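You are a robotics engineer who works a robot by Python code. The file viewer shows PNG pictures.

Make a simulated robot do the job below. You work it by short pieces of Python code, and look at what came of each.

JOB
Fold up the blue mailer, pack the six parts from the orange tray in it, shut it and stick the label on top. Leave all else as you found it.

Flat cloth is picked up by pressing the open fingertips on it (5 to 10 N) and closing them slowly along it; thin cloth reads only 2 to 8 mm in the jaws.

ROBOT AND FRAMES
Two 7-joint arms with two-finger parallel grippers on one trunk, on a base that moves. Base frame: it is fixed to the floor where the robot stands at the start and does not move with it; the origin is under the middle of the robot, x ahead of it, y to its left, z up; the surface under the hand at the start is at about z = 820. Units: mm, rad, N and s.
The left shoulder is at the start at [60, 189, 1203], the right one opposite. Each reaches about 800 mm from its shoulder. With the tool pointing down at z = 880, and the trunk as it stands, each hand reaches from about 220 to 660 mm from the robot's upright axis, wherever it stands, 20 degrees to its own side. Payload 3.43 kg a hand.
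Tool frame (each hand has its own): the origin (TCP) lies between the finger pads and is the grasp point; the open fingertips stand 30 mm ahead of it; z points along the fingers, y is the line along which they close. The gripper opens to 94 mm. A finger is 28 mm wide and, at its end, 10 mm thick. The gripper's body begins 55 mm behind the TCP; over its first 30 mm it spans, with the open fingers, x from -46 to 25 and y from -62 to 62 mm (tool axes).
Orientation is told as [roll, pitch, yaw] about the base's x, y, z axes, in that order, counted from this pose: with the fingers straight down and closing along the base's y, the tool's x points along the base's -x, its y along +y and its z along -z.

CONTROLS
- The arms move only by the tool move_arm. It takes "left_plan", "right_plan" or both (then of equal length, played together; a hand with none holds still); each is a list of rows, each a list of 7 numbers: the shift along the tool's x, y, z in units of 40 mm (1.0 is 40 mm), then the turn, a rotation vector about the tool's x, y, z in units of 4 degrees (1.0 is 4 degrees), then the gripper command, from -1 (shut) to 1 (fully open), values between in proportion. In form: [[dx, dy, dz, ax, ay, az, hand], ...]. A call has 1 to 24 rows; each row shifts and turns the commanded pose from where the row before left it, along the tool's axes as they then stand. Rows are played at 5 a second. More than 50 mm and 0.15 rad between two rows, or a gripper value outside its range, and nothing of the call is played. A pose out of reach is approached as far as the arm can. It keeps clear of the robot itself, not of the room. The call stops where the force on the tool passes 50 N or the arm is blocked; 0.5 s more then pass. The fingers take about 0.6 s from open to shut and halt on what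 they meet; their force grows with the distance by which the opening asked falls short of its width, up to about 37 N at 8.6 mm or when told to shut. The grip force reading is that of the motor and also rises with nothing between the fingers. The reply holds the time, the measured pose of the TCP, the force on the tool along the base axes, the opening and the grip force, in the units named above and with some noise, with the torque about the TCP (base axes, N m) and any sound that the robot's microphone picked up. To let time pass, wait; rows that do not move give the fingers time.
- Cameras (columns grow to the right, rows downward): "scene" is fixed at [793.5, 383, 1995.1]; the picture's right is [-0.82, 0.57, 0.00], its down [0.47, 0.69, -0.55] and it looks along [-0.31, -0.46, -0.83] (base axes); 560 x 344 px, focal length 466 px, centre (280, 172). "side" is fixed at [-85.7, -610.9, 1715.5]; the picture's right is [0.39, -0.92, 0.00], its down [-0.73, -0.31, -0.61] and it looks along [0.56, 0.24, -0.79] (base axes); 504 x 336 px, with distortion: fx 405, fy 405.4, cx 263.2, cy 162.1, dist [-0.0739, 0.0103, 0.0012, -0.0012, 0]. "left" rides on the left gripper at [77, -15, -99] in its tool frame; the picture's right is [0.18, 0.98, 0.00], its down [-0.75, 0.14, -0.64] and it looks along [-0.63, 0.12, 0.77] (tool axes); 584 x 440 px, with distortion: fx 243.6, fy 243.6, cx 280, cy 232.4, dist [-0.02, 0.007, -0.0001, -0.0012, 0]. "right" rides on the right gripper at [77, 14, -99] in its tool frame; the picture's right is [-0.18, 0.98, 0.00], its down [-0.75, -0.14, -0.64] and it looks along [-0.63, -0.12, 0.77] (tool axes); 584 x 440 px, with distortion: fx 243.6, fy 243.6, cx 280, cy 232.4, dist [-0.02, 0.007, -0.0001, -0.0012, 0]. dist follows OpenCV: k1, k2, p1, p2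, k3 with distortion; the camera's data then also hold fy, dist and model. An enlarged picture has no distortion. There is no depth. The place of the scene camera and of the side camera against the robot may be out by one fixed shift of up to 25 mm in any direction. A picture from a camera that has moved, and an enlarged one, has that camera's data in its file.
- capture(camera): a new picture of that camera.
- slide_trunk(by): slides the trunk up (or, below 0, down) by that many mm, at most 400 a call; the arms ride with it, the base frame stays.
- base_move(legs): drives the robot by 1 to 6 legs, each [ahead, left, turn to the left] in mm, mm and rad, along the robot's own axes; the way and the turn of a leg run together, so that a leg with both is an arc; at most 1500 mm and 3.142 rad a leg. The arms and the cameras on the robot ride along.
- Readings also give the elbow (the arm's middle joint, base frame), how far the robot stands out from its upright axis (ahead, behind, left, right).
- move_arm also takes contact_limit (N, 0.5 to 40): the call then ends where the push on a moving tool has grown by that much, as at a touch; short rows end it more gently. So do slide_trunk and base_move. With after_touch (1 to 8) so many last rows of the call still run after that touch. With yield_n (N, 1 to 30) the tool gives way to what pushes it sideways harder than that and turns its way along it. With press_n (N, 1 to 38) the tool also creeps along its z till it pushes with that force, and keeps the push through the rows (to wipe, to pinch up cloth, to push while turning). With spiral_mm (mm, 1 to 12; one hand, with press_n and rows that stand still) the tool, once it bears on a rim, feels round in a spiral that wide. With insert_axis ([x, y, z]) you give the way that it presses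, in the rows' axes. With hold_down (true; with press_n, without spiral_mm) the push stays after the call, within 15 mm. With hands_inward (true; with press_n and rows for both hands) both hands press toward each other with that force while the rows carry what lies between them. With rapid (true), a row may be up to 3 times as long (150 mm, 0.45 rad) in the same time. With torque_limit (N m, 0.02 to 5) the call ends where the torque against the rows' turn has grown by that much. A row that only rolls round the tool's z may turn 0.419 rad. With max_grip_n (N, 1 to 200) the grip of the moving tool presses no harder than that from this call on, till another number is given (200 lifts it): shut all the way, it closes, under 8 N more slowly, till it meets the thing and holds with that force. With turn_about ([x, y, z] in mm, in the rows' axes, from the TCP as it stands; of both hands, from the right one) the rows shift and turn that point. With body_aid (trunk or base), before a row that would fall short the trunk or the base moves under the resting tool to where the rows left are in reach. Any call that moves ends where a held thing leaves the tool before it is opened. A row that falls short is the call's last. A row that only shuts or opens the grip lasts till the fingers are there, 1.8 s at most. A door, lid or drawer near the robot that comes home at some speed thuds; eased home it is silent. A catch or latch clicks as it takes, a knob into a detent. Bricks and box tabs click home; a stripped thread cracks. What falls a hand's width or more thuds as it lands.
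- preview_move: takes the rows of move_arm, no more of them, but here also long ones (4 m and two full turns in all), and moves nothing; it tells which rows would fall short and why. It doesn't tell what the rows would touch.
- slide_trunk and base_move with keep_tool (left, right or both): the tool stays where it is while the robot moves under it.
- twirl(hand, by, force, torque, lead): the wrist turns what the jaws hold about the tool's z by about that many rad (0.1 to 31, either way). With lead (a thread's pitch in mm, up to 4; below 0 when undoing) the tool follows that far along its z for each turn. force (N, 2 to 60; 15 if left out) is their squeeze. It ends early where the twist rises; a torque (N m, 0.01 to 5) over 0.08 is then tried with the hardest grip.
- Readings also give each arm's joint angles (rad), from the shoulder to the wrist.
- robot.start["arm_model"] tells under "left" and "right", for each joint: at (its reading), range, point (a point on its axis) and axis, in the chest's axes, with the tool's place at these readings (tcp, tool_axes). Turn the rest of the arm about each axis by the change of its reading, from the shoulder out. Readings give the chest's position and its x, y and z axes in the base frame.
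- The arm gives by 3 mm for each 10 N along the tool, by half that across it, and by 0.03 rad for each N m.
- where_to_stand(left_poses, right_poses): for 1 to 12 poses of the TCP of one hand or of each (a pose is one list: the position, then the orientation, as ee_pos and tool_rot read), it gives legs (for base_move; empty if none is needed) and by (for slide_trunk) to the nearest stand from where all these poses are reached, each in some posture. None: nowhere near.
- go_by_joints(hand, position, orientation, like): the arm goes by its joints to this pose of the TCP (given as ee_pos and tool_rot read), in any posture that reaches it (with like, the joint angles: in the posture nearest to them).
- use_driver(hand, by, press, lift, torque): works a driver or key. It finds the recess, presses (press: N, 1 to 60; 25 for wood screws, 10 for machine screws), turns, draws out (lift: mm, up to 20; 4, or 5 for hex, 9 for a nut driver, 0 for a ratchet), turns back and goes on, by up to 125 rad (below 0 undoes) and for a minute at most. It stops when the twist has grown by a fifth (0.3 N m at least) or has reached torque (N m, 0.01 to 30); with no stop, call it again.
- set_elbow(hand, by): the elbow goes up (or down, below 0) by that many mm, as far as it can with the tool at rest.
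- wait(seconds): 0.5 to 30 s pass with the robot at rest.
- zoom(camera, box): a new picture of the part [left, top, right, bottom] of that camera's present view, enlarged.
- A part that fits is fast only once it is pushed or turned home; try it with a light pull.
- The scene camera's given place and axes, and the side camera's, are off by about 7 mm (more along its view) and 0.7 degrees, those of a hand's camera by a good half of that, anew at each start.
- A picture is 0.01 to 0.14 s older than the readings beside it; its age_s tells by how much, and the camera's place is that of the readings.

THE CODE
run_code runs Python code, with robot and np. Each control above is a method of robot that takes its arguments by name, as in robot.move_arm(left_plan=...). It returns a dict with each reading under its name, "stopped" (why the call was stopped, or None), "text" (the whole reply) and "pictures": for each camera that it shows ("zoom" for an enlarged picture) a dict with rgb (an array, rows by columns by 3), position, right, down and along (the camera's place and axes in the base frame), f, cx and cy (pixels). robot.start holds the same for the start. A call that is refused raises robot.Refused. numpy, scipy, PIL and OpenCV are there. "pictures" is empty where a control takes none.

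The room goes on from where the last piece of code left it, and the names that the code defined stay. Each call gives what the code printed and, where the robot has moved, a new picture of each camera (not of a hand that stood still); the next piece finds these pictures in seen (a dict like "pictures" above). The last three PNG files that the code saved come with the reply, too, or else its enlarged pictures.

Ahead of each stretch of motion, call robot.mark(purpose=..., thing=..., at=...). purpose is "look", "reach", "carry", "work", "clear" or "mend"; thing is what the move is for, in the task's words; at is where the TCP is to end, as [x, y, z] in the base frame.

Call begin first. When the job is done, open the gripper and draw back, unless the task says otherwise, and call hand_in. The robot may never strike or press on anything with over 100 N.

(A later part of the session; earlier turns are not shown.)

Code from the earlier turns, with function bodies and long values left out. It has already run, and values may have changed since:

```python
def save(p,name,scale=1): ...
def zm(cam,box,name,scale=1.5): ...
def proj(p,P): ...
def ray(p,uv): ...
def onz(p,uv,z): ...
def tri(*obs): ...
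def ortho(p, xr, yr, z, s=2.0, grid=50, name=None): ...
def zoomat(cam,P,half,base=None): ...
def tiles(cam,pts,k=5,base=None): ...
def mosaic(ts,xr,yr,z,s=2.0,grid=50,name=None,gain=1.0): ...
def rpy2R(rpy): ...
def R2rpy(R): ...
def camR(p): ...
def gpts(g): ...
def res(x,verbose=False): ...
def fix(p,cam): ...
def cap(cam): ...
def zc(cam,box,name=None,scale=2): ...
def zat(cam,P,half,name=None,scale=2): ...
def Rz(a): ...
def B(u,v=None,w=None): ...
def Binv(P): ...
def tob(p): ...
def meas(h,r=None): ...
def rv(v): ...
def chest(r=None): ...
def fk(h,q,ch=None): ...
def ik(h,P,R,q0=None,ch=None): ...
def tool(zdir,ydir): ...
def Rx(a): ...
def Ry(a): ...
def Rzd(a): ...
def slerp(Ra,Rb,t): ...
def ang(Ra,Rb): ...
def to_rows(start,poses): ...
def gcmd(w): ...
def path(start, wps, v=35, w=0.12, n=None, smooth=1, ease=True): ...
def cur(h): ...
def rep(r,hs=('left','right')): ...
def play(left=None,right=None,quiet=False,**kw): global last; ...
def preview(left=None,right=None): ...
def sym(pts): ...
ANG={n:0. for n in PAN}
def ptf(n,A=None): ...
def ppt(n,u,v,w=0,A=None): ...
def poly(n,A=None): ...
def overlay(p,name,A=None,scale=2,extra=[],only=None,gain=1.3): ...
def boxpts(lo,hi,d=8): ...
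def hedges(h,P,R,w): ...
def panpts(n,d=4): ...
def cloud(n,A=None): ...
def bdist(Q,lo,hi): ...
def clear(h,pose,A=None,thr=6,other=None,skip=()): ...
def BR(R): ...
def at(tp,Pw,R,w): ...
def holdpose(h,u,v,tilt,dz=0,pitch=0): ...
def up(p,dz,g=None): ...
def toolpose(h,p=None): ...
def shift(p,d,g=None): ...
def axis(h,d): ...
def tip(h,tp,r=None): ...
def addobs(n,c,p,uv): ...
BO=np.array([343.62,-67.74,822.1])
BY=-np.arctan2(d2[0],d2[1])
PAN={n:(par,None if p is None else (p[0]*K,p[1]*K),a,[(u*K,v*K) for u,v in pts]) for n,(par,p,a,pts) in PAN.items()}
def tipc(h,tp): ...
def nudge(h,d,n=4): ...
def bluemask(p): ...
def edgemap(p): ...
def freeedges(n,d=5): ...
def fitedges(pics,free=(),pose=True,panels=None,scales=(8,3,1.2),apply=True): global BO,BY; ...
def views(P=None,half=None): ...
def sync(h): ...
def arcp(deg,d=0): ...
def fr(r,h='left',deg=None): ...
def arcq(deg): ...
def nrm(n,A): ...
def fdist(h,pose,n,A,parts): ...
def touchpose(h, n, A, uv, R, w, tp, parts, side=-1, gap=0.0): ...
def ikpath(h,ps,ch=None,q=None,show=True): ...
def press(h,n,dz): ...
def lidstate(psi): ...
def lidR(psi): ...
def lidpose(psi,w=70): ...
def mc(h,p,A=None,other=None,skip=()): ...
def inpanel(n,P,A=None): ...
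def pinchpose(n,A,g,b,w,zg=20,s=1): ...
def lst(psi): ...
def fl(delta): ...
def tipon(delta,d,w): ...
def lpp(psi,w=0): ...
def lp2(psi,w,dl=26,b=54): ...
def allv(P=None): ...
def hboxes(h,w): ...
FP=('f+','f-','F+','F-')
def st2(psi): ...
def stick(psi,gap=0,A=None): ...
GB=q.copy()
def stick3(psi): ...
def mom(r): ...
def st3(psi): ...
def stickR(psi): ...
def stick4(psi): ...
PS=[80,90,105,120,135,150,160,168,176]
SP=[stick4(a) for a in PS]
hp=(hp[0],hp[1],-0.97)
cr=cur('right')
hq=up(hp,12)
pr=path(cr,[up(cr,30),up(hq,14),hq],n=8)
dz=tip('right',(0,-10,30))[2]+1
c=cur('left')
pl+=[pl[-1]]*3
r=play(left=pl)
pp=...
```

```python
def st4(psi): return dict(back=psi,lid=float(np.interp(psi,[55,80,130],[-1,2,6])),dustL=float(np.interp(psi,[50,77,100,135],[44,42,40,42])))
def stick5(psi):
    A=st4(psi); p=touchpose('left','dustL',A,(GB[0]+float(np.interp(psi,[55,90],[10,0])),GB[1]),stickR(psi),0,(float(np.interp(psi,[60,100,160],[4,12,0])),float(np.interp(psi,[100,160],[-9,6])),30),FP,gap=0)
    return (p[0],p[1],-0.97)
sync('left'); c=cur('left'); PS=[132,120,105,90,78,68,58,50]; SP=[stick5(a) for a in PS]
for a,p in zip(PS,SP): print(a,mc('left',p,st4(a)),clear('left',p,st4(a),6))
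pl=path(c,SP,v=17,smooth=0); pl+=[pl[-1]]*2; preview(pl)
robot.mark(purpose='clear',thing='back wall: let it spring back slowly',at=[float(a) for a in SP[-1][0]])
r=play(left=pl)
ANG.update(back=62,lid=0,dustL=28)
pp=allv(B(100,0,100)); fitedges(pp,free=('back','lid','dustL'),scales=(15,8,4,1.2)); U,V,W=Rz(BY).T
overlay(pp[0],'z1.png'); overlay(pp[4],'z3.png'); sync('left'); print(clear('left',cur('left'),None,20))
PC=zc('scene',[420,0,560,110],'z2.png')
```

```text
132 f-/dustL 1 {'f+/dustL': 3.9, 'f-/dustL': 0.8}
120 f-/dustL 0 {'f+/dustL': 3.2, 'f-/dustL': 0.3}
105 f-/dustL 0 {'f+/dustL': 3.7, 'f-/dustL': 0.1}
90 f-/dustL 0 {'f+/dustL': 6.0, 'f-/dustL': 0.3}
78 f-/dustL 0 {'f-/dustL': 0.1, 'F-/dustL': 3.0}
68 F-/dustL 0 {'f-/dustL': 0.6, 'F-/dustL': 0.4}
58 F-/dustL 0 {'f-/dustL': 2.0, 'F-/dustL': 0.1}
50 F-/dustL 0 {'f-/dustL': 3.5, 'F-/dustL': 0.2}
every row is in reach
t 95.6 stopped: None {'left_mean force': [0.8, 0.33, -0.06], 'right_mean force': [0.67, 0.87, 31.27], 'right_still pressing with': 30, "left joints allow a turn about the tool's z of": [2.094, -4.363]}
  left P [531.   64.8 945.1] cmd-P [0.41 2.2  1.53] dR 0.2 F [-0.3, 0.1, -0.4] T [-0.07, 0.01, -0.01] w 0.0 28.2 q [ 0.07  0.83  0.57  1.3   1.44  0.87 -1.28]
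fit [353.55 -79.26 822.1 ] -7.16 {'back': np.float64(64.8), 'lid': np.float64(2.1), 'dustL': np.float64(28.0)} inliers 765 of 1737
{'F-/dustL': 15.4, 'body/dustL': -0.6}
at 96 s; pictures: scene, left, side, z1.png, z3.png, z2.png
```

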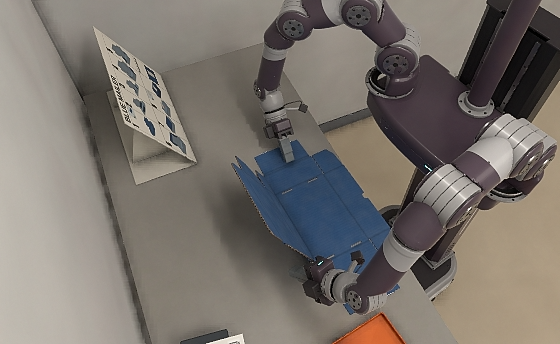

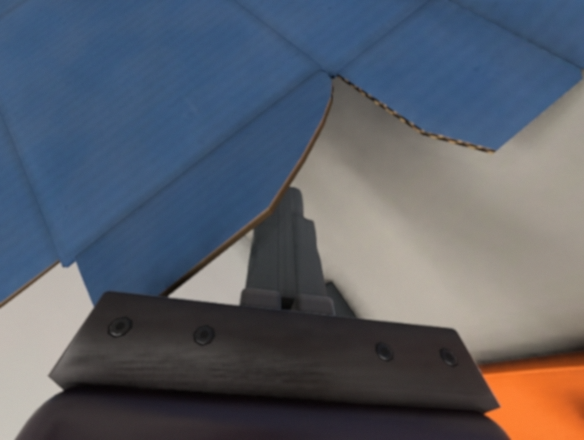

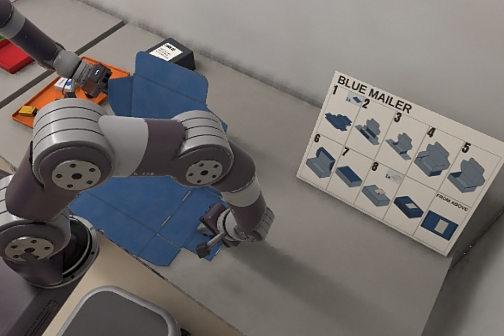

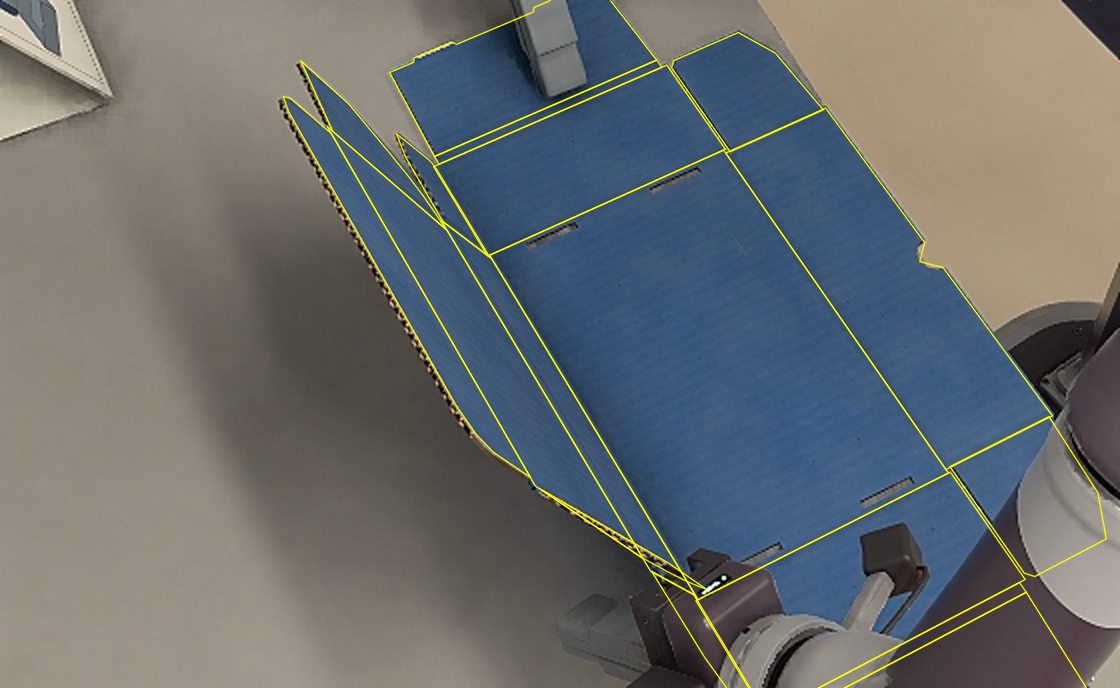

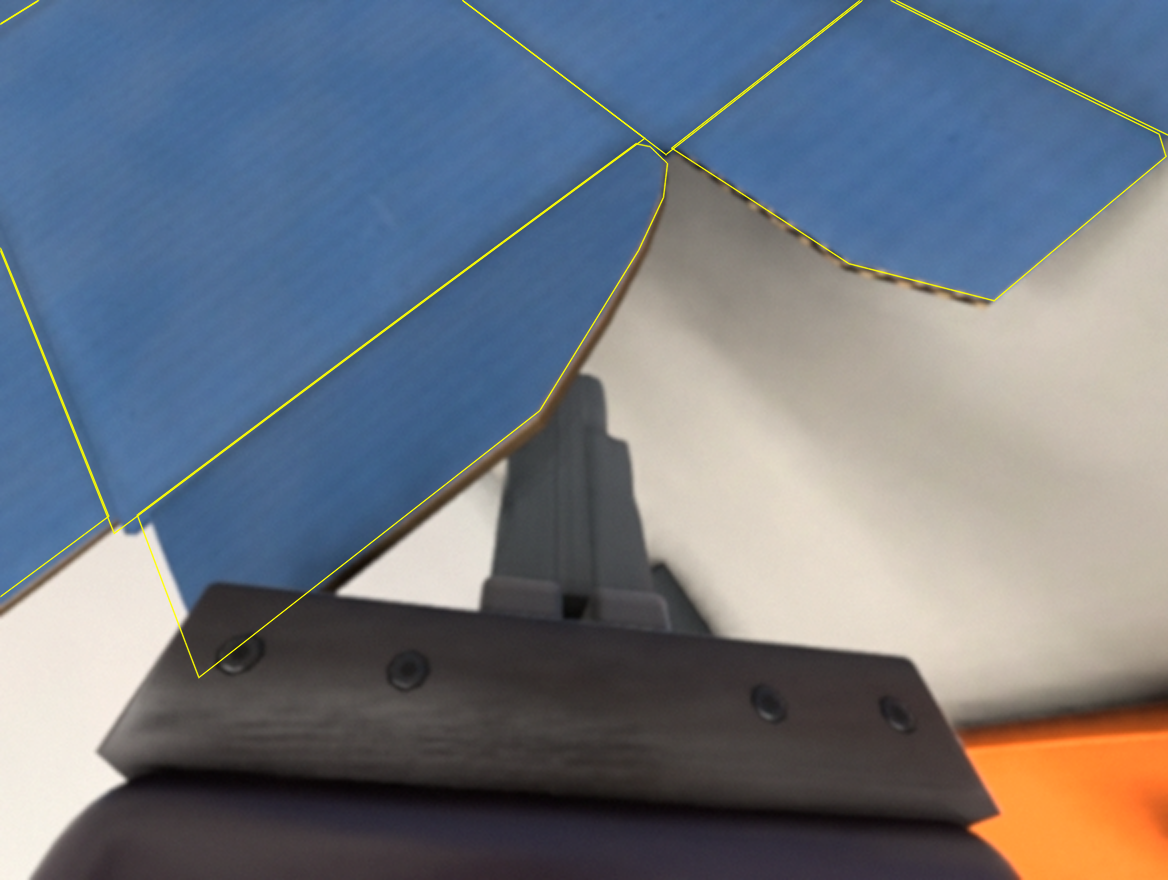

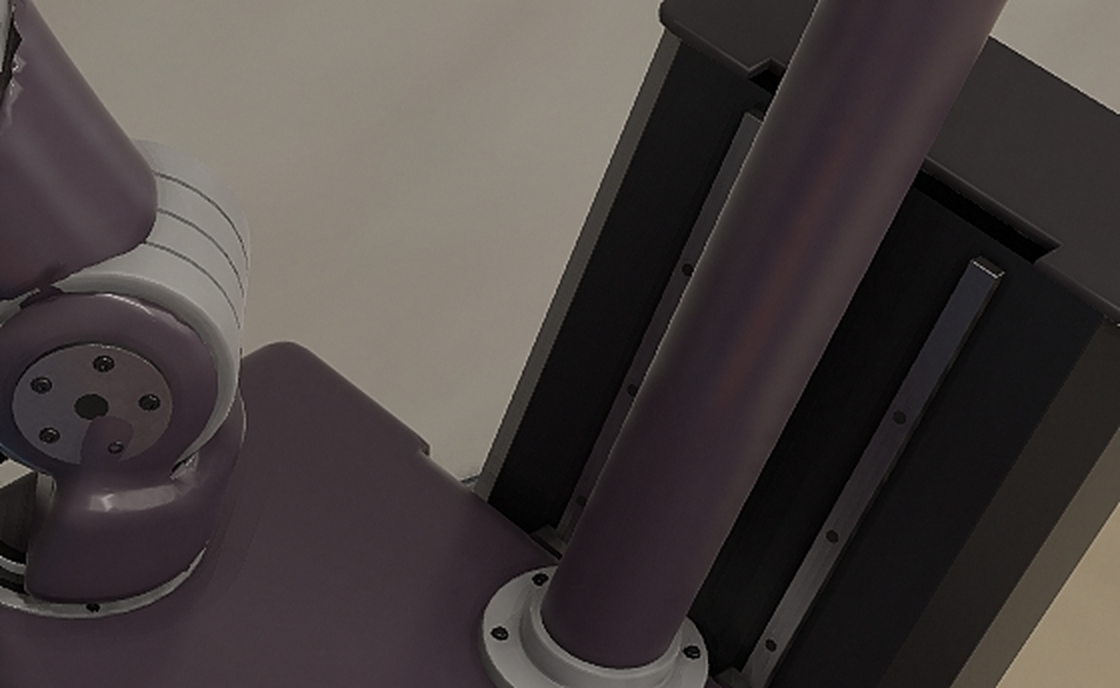

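```python
import inspect
names=[k for k,v in list(globals().items()) if callable(v) and getattr(v,'__module__',None) in ('__main__',None,'builtins') and not k.startswith('_')]
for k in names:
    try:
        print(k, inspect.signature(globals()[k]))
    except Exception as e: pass
print(ANG); print(BO,BY)
ps=cap('scene'); pd=cap('side'); pl=cap('left'); pr=cap('right')
overlay(ps,'o_scene'); overlay(pd,'o_side'); 
```

```text
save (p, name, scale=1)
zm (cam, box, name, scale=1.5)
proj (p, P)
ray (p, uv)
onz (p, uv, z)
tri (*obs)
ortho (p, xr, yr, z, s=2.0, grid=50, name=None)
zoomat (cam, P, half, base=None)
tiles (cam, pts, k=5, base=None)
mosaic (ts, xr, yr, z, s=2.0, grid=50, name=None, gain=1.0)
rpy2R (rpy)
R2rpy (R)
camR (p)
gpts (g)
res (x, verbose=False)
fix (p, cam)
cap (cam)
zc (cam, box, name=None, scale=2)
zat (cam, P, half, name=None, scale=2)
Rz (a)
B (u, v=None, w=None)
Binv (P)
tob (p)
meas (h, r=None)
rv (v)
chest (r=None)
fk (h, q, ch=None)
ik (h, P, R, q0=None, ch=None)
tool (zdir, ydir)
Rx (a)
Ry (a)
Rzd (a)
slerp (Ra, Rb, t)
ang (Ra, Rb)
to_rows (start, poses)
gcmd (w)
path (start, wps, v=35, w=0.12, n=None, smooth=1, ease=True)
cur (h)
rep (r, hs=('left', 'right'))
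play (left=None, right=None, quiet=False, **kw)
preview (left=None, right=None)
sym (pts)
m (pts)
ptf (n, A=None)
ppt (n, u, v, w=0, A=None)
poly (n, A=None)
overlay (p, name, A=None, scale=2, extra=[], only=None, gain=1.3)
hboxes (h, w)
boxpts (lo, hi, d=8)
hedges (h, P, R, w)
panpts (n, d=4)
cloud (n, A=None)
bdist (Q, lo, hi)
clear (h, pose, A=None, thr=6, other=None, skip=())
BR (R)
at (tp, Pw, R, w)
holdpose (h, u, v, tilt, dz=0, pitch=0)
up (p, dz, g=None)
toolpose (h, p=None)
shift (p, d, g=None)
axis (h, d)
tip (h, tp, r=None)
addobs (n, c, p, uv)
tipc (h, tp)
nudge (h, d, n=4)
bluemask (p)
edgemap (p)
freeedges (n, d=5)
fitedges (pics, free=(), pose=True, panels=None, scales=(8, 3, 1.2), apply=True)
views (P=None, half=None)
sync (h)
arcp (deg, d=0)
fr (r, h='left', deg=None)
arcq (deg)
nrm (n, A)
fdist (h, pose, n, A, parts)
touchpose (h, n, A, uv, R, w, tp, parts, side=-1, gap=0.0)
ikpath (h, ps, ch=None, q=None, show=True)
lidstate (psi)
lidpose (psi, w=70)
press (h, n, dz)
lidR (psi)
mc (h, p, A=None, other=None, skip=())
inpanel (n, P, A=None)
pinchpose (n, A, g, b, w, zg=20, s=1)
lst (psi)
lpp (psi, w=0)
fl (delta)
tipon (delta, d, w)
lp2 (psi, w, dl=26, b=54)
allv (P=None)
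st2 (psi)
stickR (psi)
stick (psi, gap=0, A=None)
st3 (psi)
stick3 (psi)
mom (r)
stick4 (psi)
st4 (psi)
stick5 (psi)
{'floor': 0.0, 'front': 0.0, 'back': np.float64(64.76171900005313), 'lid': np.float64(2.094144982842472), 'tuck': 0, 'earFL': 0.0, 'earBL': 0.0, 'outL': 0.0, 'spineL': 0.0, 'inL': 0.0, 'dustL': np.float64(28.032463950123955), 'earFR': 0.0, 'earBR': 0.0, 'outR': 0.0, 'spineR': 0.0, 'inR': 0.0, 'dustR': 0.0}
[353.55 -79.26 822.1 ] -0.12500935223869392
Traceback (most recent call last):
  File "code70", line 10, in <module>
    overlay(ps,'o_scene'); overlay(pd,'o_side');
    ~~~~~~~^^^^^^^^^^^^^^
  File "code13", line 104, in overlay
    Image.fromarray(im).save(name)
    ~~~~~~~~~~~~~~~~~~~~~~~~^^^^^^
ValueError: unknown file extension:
at 96 s; pictures: none, as the robot has not moved
```

```python
overlay(ps,'o_scene.png'); overlay(pd,'o_side.png'); overlay(pl,'o_left.png')
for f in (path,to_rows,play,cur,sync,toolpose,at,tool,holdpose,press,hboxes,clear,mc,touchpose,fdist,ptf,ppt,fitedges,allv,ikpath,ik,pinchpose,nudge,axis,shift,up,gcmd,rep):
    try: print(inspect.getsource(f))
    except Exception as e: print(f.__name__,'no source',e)
print(PAN)
```

```text
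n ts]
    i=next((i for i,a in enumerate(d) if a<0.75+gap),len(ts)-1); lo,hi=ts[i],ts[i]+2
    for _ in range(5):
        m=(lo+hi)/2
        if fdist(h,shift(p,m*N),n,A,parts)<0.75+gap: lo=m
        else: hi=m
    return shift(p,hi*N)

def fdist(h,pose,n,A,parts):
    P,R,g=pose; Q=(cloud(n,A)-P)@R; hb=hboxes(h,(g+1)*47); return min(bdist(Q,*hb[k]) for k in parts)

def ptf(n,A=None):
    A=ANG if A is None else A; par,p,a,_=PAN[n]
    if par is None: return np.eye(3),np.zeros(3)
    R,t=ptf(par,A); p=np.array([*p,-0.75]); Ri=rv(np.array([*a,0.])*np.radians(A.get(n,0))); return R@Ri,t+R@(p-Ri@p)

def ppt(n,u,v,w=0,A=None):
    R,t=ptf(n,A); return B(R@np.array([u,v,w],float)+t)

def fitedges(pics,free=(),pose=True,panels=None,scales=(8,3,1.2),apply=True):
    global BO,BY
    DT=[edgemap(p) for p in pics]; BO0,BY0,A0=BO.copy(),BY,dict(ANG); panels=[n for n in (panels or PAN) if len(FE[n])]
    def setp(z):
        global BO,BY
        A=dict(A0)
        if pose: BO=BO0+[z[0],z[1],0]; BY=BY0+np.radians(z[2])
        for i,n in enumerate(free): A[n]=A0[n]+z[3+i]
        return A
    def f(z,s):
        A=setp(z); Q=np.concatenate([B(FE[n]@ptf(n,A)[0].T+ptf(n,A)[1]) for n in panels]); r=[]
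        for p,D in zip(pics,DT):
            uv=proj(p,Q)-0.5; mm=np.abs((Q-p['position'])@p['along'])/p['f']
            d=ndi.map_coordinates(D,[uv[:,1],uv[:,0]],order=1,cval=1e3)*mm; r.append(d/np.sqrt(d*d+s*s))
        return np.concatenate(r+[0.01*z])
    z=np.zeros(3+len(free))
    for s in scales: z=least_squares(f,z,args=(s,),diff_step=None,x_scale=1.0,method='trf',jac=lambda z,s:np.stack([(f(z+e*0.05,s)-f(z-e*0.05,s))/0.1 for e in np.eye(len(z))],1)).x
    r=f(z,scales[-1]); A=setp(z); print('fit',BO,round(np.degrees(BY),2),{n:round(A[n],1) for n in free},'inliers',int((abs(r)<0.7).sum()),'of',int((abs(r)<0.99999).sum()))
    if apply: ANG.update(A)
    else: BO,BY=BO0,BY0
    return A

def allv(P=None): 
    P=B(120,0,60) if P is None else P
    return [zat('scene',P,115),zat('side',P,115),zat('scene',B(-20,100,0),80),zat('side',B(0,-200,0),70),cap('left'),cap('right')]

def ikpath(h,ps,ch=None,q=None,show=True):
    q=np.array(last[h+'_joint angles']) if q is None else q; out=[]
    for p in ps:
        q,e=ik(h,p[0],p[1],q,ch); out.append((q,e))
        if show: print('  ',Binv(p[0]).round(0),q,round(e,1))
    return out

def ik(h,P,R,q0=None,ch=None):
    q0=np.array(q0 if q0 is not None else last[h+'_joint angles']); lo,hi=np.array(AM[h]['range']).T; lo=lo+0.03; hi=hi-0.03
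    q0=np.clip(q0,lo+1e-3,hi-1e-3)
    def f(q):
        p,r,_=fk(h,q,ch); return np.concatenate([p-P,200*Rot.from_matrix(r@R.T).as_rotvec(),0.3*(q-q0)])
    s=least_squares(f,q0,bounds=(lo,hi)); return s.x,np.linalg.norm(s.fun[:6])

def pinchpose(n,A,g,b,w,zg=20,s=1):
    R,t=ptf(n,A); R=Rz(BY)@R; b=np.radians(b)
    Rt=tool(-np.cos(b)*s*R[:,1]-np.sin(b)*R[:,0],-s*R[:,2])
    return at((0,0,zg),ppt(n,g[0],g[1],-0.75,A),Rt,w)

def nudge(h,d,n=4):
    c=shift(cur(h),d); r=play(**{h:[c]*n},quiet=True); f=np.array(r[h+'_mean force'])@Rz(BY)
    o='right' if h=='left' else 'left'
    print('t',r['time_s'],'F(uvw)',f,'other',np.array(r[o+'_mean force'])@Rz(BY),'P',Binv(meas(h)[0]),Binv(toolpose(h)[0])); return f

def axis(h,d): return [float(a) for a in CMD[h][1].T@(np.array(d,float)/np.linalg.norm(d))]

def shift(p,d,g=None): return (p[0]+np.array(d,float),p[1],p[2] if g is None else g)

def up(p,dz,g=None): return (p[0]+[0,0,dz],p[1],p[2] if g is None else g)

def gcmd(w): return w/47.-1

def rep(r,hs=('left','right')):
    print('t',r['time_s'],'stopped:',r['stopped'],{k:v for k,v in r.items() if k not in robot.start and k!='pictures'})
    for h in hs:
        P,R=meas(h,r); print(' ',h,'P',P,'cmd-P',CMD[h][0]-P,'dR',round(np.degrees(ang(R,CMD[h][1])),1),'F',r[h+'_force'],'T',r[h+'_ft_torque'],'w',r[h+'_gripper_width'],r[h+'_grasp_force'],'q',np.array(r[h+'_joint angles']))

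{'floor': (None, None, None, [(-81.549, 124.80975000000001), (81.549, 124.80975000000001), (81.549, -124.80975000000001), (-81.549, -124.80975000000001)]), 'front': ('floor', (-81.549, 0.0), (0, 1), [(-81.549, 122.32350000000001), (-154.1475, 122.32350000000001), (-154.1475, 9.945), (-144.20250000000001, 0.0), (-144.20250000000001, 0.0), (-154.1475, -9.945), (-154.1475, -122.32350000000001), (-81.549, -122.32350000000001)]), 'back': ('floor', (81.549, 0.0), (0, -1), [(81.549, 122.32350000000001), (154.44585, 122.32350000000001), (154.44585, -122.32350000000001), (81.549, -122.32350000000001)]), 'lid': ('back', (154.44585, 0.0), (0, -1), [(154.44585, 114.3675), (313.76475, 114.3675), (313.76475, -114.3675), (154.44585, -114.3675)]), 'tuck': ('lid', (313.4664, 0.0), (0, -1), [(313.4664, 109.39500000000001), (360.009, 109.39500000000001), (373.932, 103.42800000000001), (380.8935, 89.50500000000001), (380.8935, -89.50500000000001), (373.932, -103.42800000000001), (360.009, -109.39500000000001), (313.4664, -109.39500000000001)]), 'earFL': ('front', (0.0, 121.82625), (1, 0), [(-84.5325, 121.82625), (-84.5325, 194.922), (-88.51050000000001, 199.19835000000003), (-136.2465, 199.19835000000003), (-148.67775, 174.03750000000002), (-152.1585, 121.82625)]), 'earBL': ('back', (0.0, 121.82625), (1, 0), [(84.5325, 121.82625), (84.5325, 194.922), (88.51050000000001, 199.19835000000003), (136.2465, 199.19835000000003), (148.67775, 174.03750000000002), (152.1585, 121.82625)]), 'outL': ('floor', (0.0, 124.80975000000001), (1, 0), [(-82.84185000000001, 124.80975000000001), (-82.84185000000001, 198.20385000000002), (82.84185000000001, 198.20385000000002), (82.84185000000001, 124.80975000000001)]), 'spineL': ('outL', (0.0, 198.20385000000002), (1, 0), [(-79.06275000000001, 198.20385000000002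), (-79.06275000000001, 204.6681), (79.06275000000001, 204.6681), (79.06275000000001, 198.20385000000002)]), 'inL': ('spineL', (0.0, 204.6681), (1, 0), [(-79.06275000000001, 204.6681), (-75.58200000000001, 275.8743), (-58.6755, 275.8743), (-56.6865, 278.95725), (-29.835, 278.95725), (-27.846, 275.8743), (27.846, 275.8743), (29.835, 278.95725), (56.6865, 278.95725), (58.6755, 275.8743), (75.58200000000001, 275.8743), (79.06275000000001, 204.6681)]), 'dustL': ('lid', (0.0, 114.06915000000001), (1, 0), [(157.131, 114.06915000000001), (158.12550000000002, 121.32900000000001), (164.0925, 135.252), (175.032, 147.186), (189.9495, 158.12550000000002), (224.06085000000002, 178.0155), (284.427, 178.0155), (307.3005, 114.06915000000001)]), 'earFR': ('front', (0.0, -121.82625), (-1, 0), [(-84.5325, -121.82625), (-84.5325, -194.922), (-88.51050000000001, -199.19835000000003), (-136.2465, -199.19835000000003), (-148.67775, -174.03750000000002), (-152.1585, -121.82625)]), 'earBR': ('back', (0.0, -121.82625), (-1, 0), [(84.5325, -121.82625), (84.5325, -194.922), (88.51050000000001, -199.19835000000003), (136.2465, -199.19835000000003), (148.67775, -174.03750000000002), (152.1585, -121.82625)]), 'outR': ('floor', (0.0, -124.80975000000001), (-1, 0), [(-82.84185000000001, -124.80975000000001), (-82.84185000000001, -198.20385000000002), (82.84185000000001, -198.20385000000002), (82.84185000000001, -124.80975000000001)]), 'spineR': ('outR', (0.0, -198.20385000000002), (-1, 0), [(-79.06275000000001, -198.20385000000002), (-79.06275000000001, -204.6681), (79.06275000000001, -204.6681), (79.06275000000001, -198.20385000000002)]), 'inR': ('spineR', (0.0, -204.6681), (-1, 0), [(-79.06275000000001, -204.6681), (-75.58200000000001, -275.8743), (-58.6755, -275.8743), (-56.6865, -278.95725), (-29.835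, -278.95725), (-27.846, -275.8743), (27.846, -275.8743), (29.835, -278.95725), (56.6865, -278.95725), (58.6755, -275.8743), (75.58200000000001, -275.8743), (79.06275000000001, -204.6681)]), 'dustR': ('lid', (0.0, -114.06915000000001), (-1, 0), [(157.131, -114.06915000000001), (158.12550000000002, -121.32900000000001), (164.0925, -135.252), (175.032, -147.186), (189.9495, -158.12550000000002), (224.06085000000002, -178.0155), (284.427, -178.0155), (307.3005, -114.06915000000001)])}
at 96 s; pictures: o_scene.png, o_side.png, o_left.png
```

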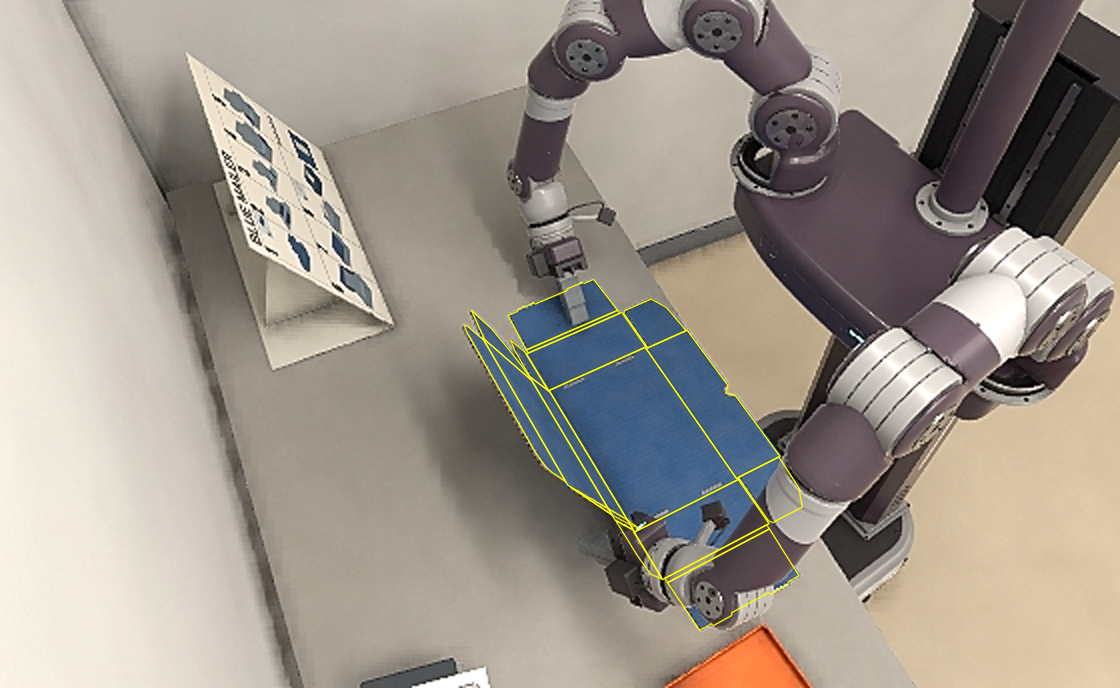

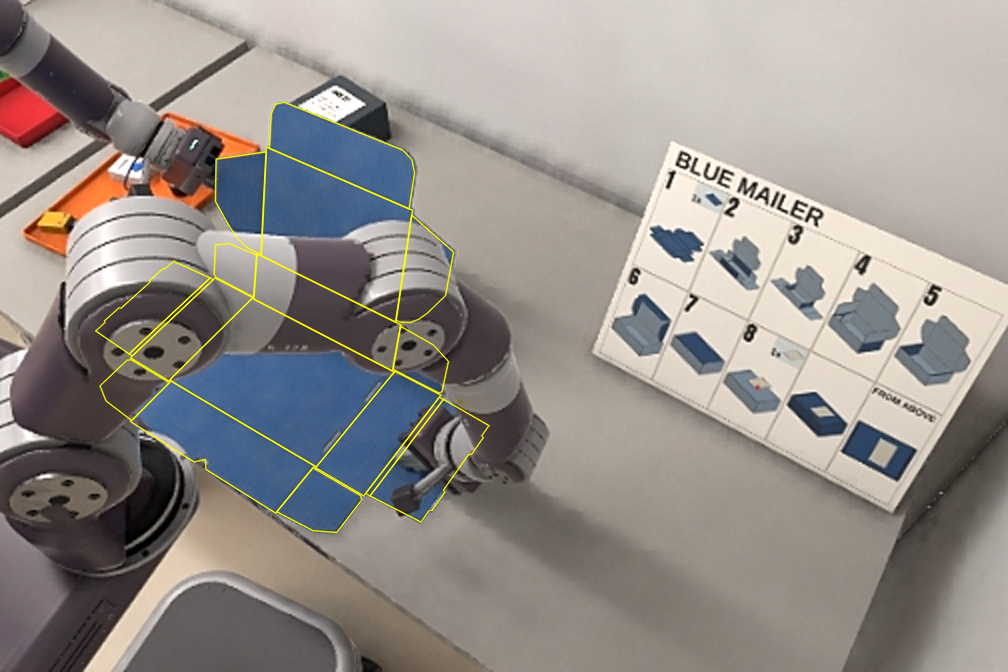

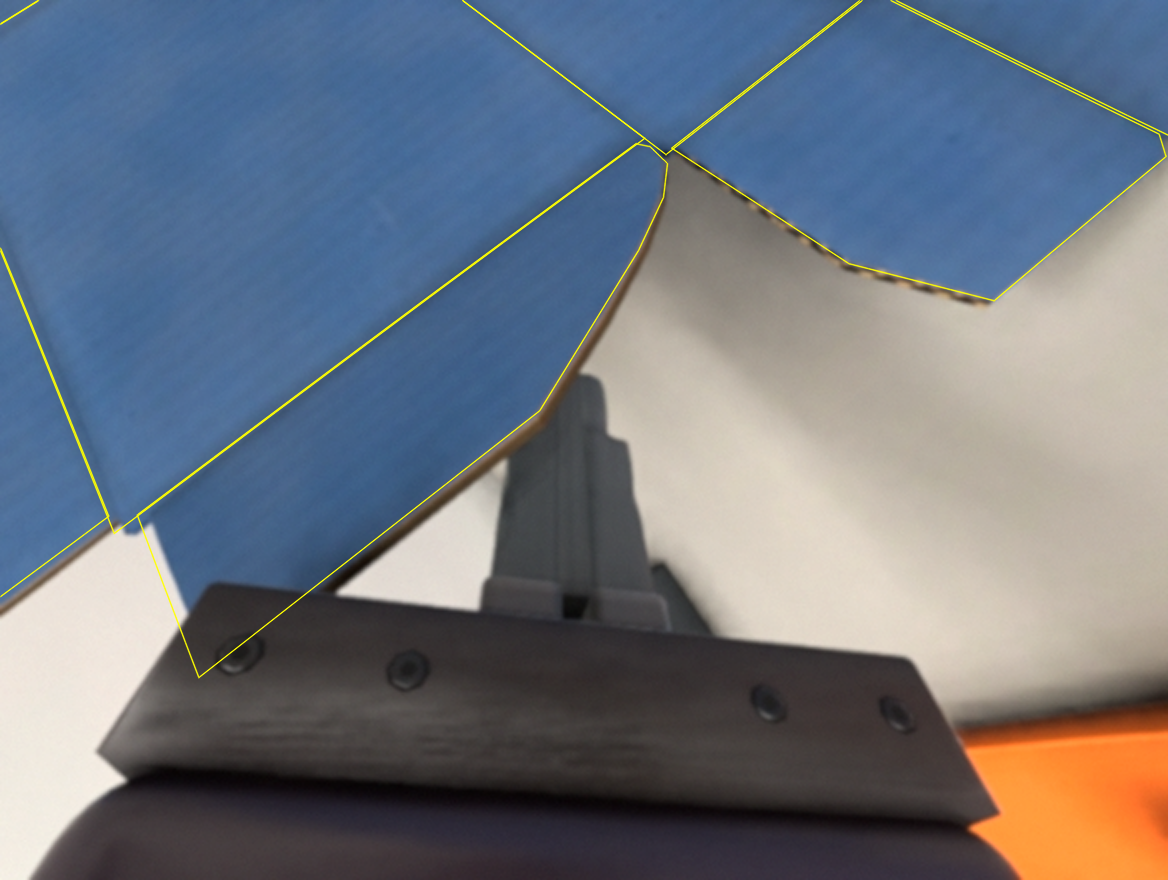

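```python
U,V,W=Rz(BY).T
c=cur('left'); print(Binv(c[0]), Rz(BY).T@c[1])
def stE(e,b0=63):
    A=dict(ANG); A['lid']=0; A['back']=b0+9*np.cos(np.radians(e))*min(1,e/20); A['earBL']=e; return A
RE=BR(tool((0.0,-0.72,-0.69),(0,0.69,-0.72)))
es=[0,15,30,45,60,75,90,105,120,135]
arcE=[touchpose('left','earBL',stE(e),(81.5+30,122+55),RE,1,(0,0,26),FP) for e in es]
for e,p in zip(es,arcE):
    print(e,Binv(p[0]).round(0),'tip',Binv(p[0]+p[1]@[0,0,30]).round(0),inpanel('earBL',p[0]+p[1]@[0,0,30],stE(e)).round(0),clear('left',p,stE(e),10))
ikpath('left',arcE)
p0=shift(arcE[0],12*U+3*W)
w1=shift(c,45*V+5*U-15*W)
pp=path(c,[w1,p0],v=25)
for p in pp: print(Binv(p[0]).round(0),clear('left',p,stE(0,61),8))
```

```text
[158.37 165.25 122.9 ] [[-0.95  0.    0.32]
 [-0.23  0.66 -0.71]
 [-0.21 -0.75 -0.63]]
0 [122. 196.  30.] tip [122. 174.   9.] [109. 174. -32.] {'f-/earBL': 8.0, 'F+/earBL': 7.9, 'F-/earBL': 0.8, 'f+/table': 3.3}
15 [ 98. 199.  43.] tip [ 98. 178.  22.] [109. 174. -22.] {'f+/earBL': 8.2, 'f-/earBL': 3.6, 'F+/earBL': 7.9, 'F-/earBL': 0.8}
30 [ 80. 197.  49.] tip [ 80. 176.  29.] [109. 174. -18.] {'f+/earBL': 6.3, 'f-/earBL': 0.8, 'F-/earBL': 1.9}
45 [ 67. 192.  55.] tip [ 67. 170.  34.] [109. 174. -17.] {'f+/earBL': 7.7, 'f-/earBL': 0.8, 'F-/earBL': 5.8}
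60 [ 56. 182.  60.] tip [ 56. 160.  39.] [109. 175. -14.] {'f+/earBL': 7.7, 'f-/earBL': 0.8, 'F-/earBL': 8.1}
75 [ 49. 167.  65.] tip [ 49. 146.  45.] [109. 175. -11.] {'f+/earBL': 7.8, 'f-/earBL': 0.8}
90 [ 46. 152.  69.] tip [ 46. 130.  48.] [109. 176.  -9.] {'f+/earBL': 8.4, 'f-/earBL': 0.8}
105 [ 47. 138.  71.] tip [ 47. 116.  50.] [109. 176. -10.] {'f+/earBL': 6.4, 'f-/earBL': 0.8}
120 [ 51. 124.  71.] tip [ 51. 102.  50.] [109. 177. -10.] {'f+/earBL': 3.8, 'f-/earBL': 0.8}
135 [ 58. 111.  69.] tip [58. 89. 48.] [109. 178. -11.] {'f+/earBL': 2.0, 'f-/earBL': 0.8}
   [122. 196.  30.] [ 0.12  1.49 -0.21  1.48  1.03  0.93 -1.1 ] 6.5
   [ 98. 199.  43.] [ 0.14  1.43 -0.21  1.6   1.04  0.93 -1.17] 1.4
   [ 80. 197.  49.] [ 0.15  1.38 -0.19  1.68  1.07  0.91 -1.23] 0.0
   [ 67. 192.  55.] [ 0.15  1.34 -0.18  1.75  1.11  0.89 -1.29] 0.0
   [ 56. 182.  60.] [ 0.13  1.3  -0.16  1.82  1.16  0.87 -1.34] 0.0
   [ 49. 167.  65.] [ 0.1   1.27 -0.15  1.87  1.21  0.85 -1.37] 0.0
   [ 46. 152.  69.] [ 0.06  1.25 -0.14  1.9   1.27  0.84 -1.39] 0.0
   [ 47. 138.  71.] [ 0.02  1.24 -0.14  1.91  1.3   0.83 -1.39] 0.0
   [ 51. 124.  71.] [-0.02  1.25 -0.14  1.9   1.33  0.83 -1.38] 0.0
   [ 58. 111.  69.] [-0.05  1.26 -0.15  1.88  1.35  0.83 -1.36] 0.0
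[160. 178. 119.] {}
[161. 194. 112.] {}
[159. 205. 100.] {}
[153. 205.  82.] {}
[146. 202.  63.] {}
[139. 198.  45.] {}
[134. 196.  33.] {'f+/table': 6.3}
at 96 s; pictures: none, as the robot has not moved
```

```python
def RE_(e): return BR(tool((0.10*max(0,1-e/60),-0.70,-0.71),(0,0.71,-0.70)))
def pE(e,gap=0): return touchpose('left','earBL',stE(e),(81.5+34,122+53),RE_(e),1,(0,0,26),FP,gap=gap)
arcE=[pE(e) for e in es]
p0=shift(arcE[0],10*U+5*W)
ikpath('left',[p0]+arcE[:3])
pp=path(c,[w1,p0],v=22)
print([mc('left',p,stE(0,61)) for p in pp])
robot.mark(purpose='reach',thing='blue mailer: back-left ear',at=[float(a) for a in p0[0]])
r=play(left=pp)
pics=allv(); A=fitedges(pics,free=('back','lid','dustL'))
overlay(pics[4],'a.png'); overlay(pics[1],'b.png')
```

```text
[134. 193.  38.] [ 0.11  1.15  0.43  1.1   1.08  0.92 -1.09] 0.0
   [124. 193.  33.] [ 0.12  1.14  0.46  1.12  1.11  0.9  -1.13] 0.0
   [100. 197.  46.] [ 0.14  1.04  0.51  1.22  1.1   0.9  -1.18] 0.0
   [ 81. 195.  53.] [ 0.14  0.99  0.54  1.29  1.09  0.89 -1.2 ] 0.0
['body/dustL 15', 'F-/dustL 28', 'body/dustL 38', 'f+/earBL 35', 'f-/earBL 22', 'F-/earBL 13', 'F-/earBL 8']
t 97.4 stopped: None {'right_still pressing with': 30, "left joints allow a turn about the tool's z of": [1.92, -4.189]}
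  left P [510.6  97.5 860.2] cmd-P [ 0.32 -1.85 -0.44] dR 0.3 F [0.3, 0.9, -0.3] T [0.02, -0.01, -0.01] w 0.0 28.8 q [ 0.11  1.13  0.46  1.11  1.09  0.91 -1.1 ]
fit [352.51 -78.89 822.1 ] -6.94 {'back': np.float64(65.1), 'lid': np.float64(1.3), 'dustL': np.float64(27.9)} inliers 770 of 1733
at 97 s; pictures: scene, left, side, a.png, b.png
```

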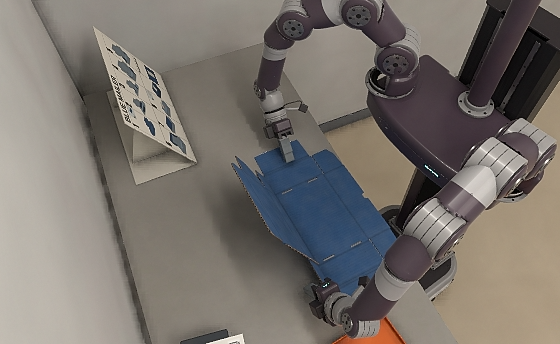

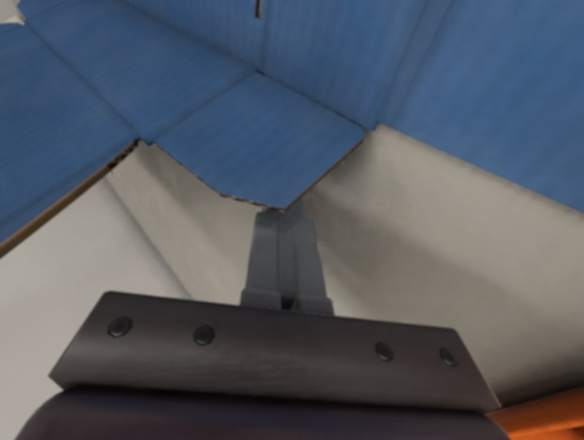

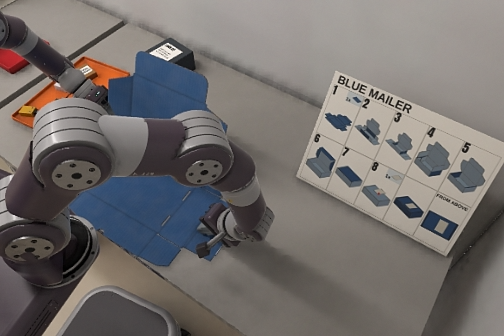

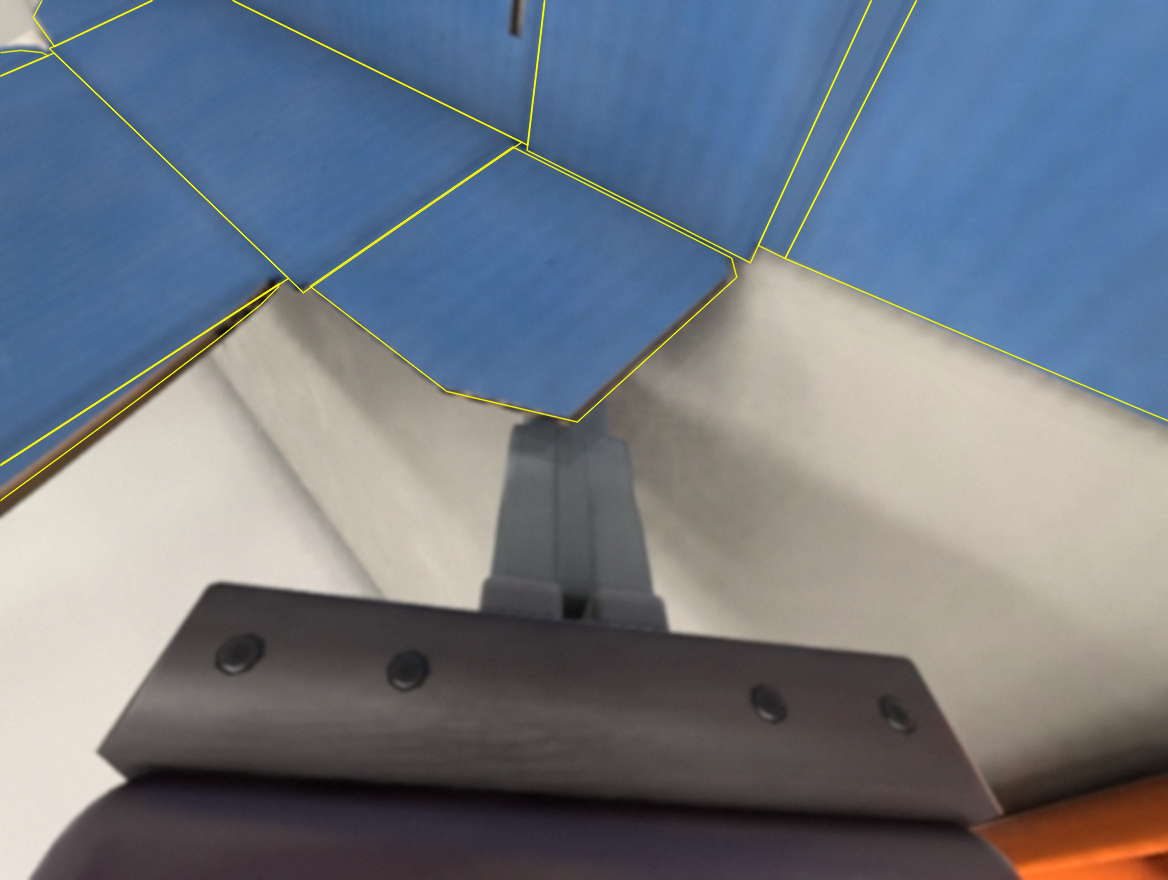

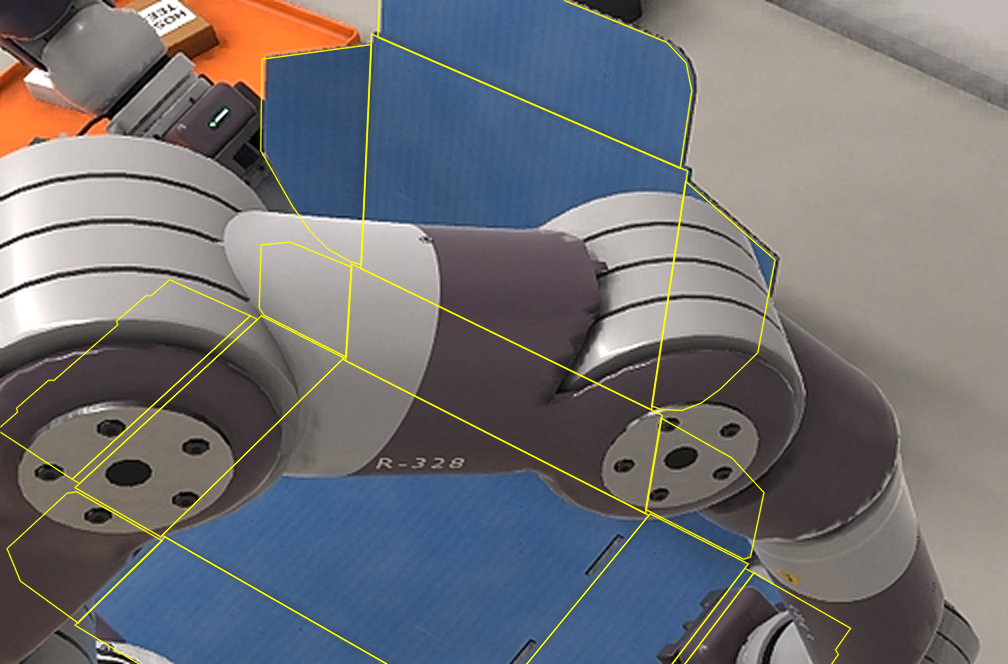

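```python
U,V,W=Rz(BY).T
def stE(e,b0=65):
    A=dict(ANG); A['back']=b0+9*np.cos(np.radians(e))*min(1,e/20); A['earBL']=e; return A
es=[0,15,30,45,60,75,90,105,120,130]
arcE=[pE(e) for e in es]
pp=path(cur('left'),arcE,v=13,smooth=0); print(len(pp))
robot.mark(purpose='work',thing='blue mailer: fold back-left ear in',at=[float(a) for a in pp[-1][0]])
r=play(left=pp+[pp[-1]])
ANG.update(stE(130))
pics=allv(); A=fitedges(pics,free=('back','lid','earBL'),scales=(10,4,1.2))
overlay(pics[4],'a.png'); overlay(pics[2],'b.png')
```

```text
14
t 100.9 stopped: None {'right_still pressing with': 30, "left joints allow a turn about the tool's z of": [2.094, -4.363]}
  left P [423.1  27.8 894.5] cmd-P [-0.54  1.99 -0.14] dR 0.2 F [0.5, 2.8, -0.3] T [-0.14, 0.03, 0.13] w 0.0 28.4 q [-0.05  0.84  0.62  1.44  1.27  0.82 -1.23]
fit [350.87 -78.47 822.1 ] -6.62 {'back': np.float64(66.2), 'lid': np.float64(1.9), 'earBL': np.float64(140.4)} inliers 582 of 1747
at 101 s; pictures: scene, left, side, a.png, b.png
```

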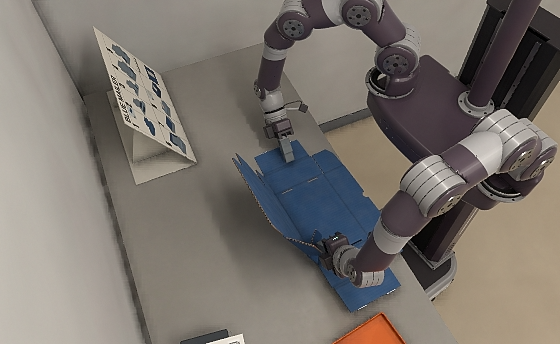

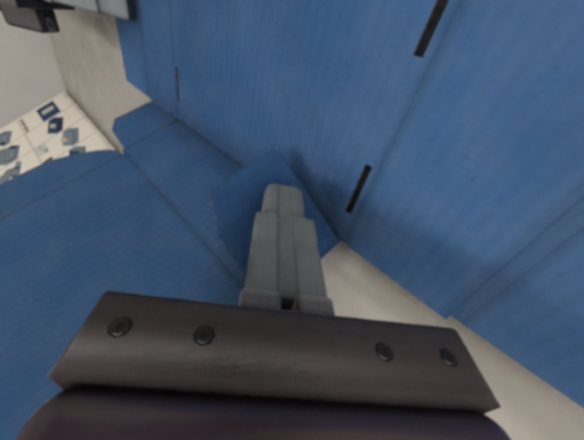

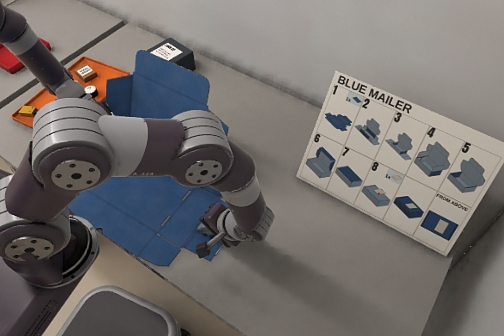

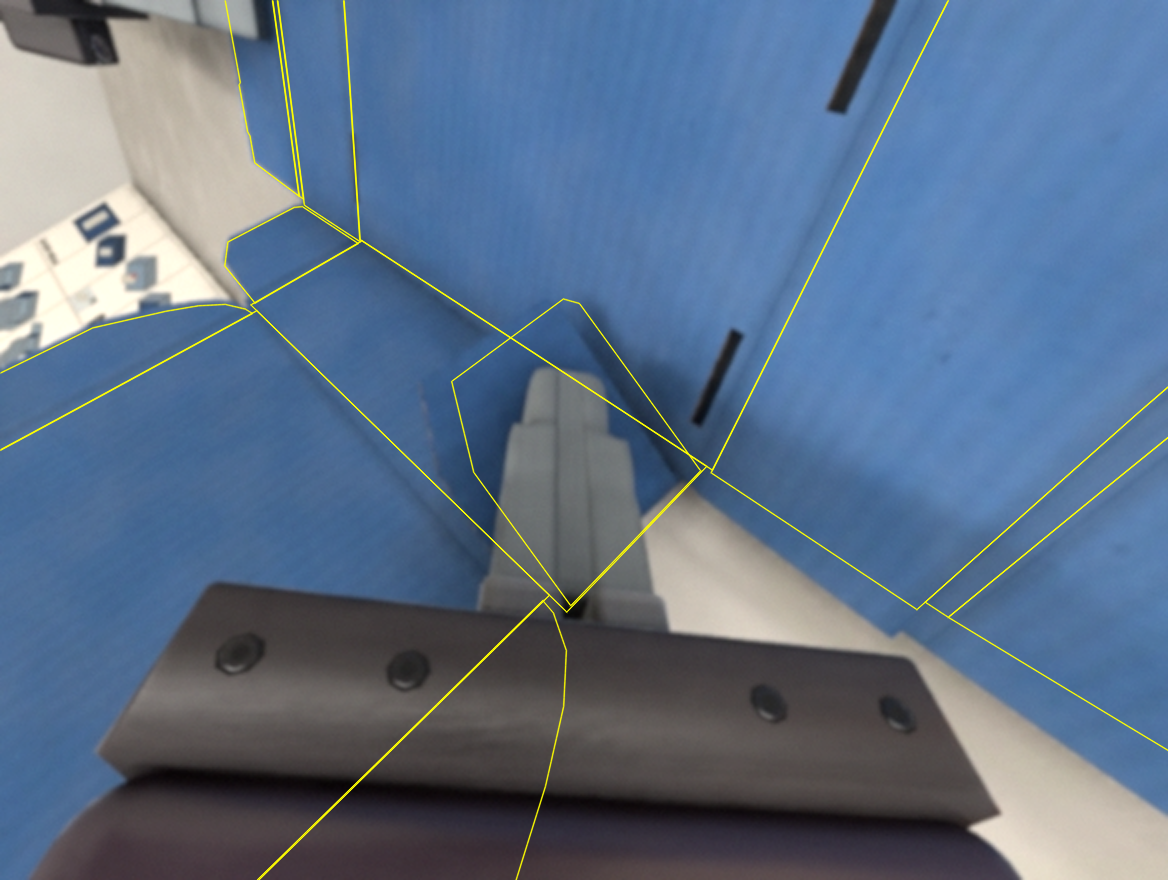

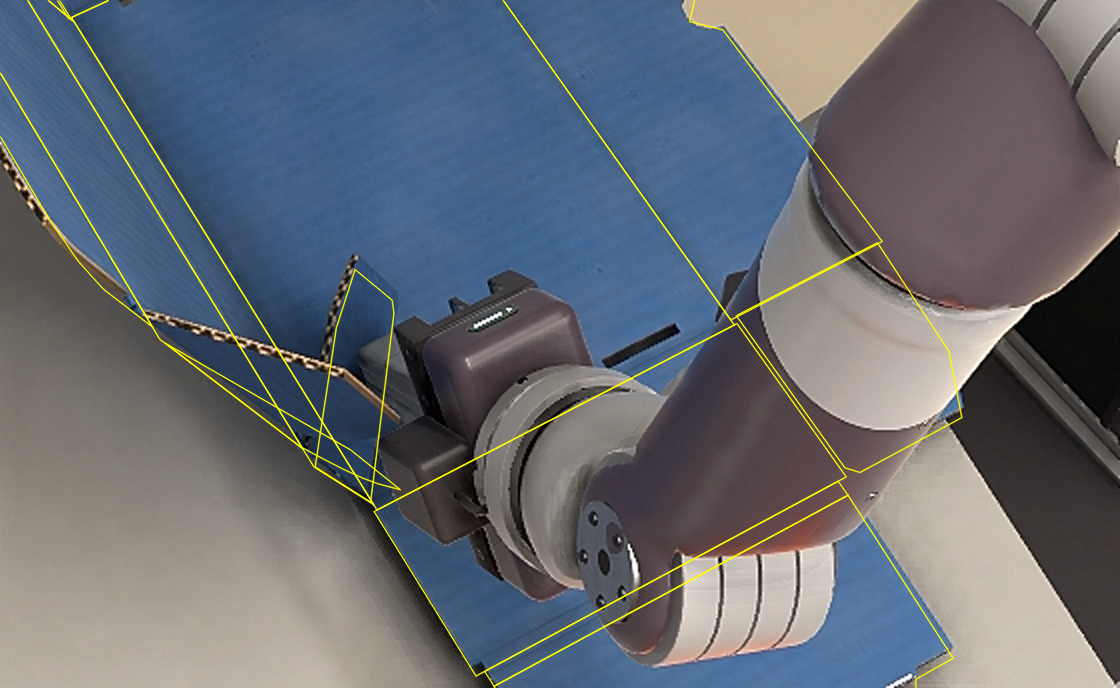

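```python
BO=np.array([353.,-79.,822.1]); BY=np.radians(-7.0)
ANG.update(back=65,lid=1,earBL=130,dustL=80)
A=fitedges(pics,free=('back','lid','earBL','dustL'),scales=(12,6,3,1.2))
overlay(pics[4],'a.png'); overlay(pics[2],'b.png'); overlay(pics[1],'c.png')
```

```text
fit [350.65 -77.99 822.1 ] -6.44 {'back': np.float64(67.2), 'lid': np.float64(0.6), 'earBL': np.float64(141.6), 'dustL': np.float64(90.6)} inliers 615 of 1761
at 101 s; pictures: a.png, b.png, c.png
```

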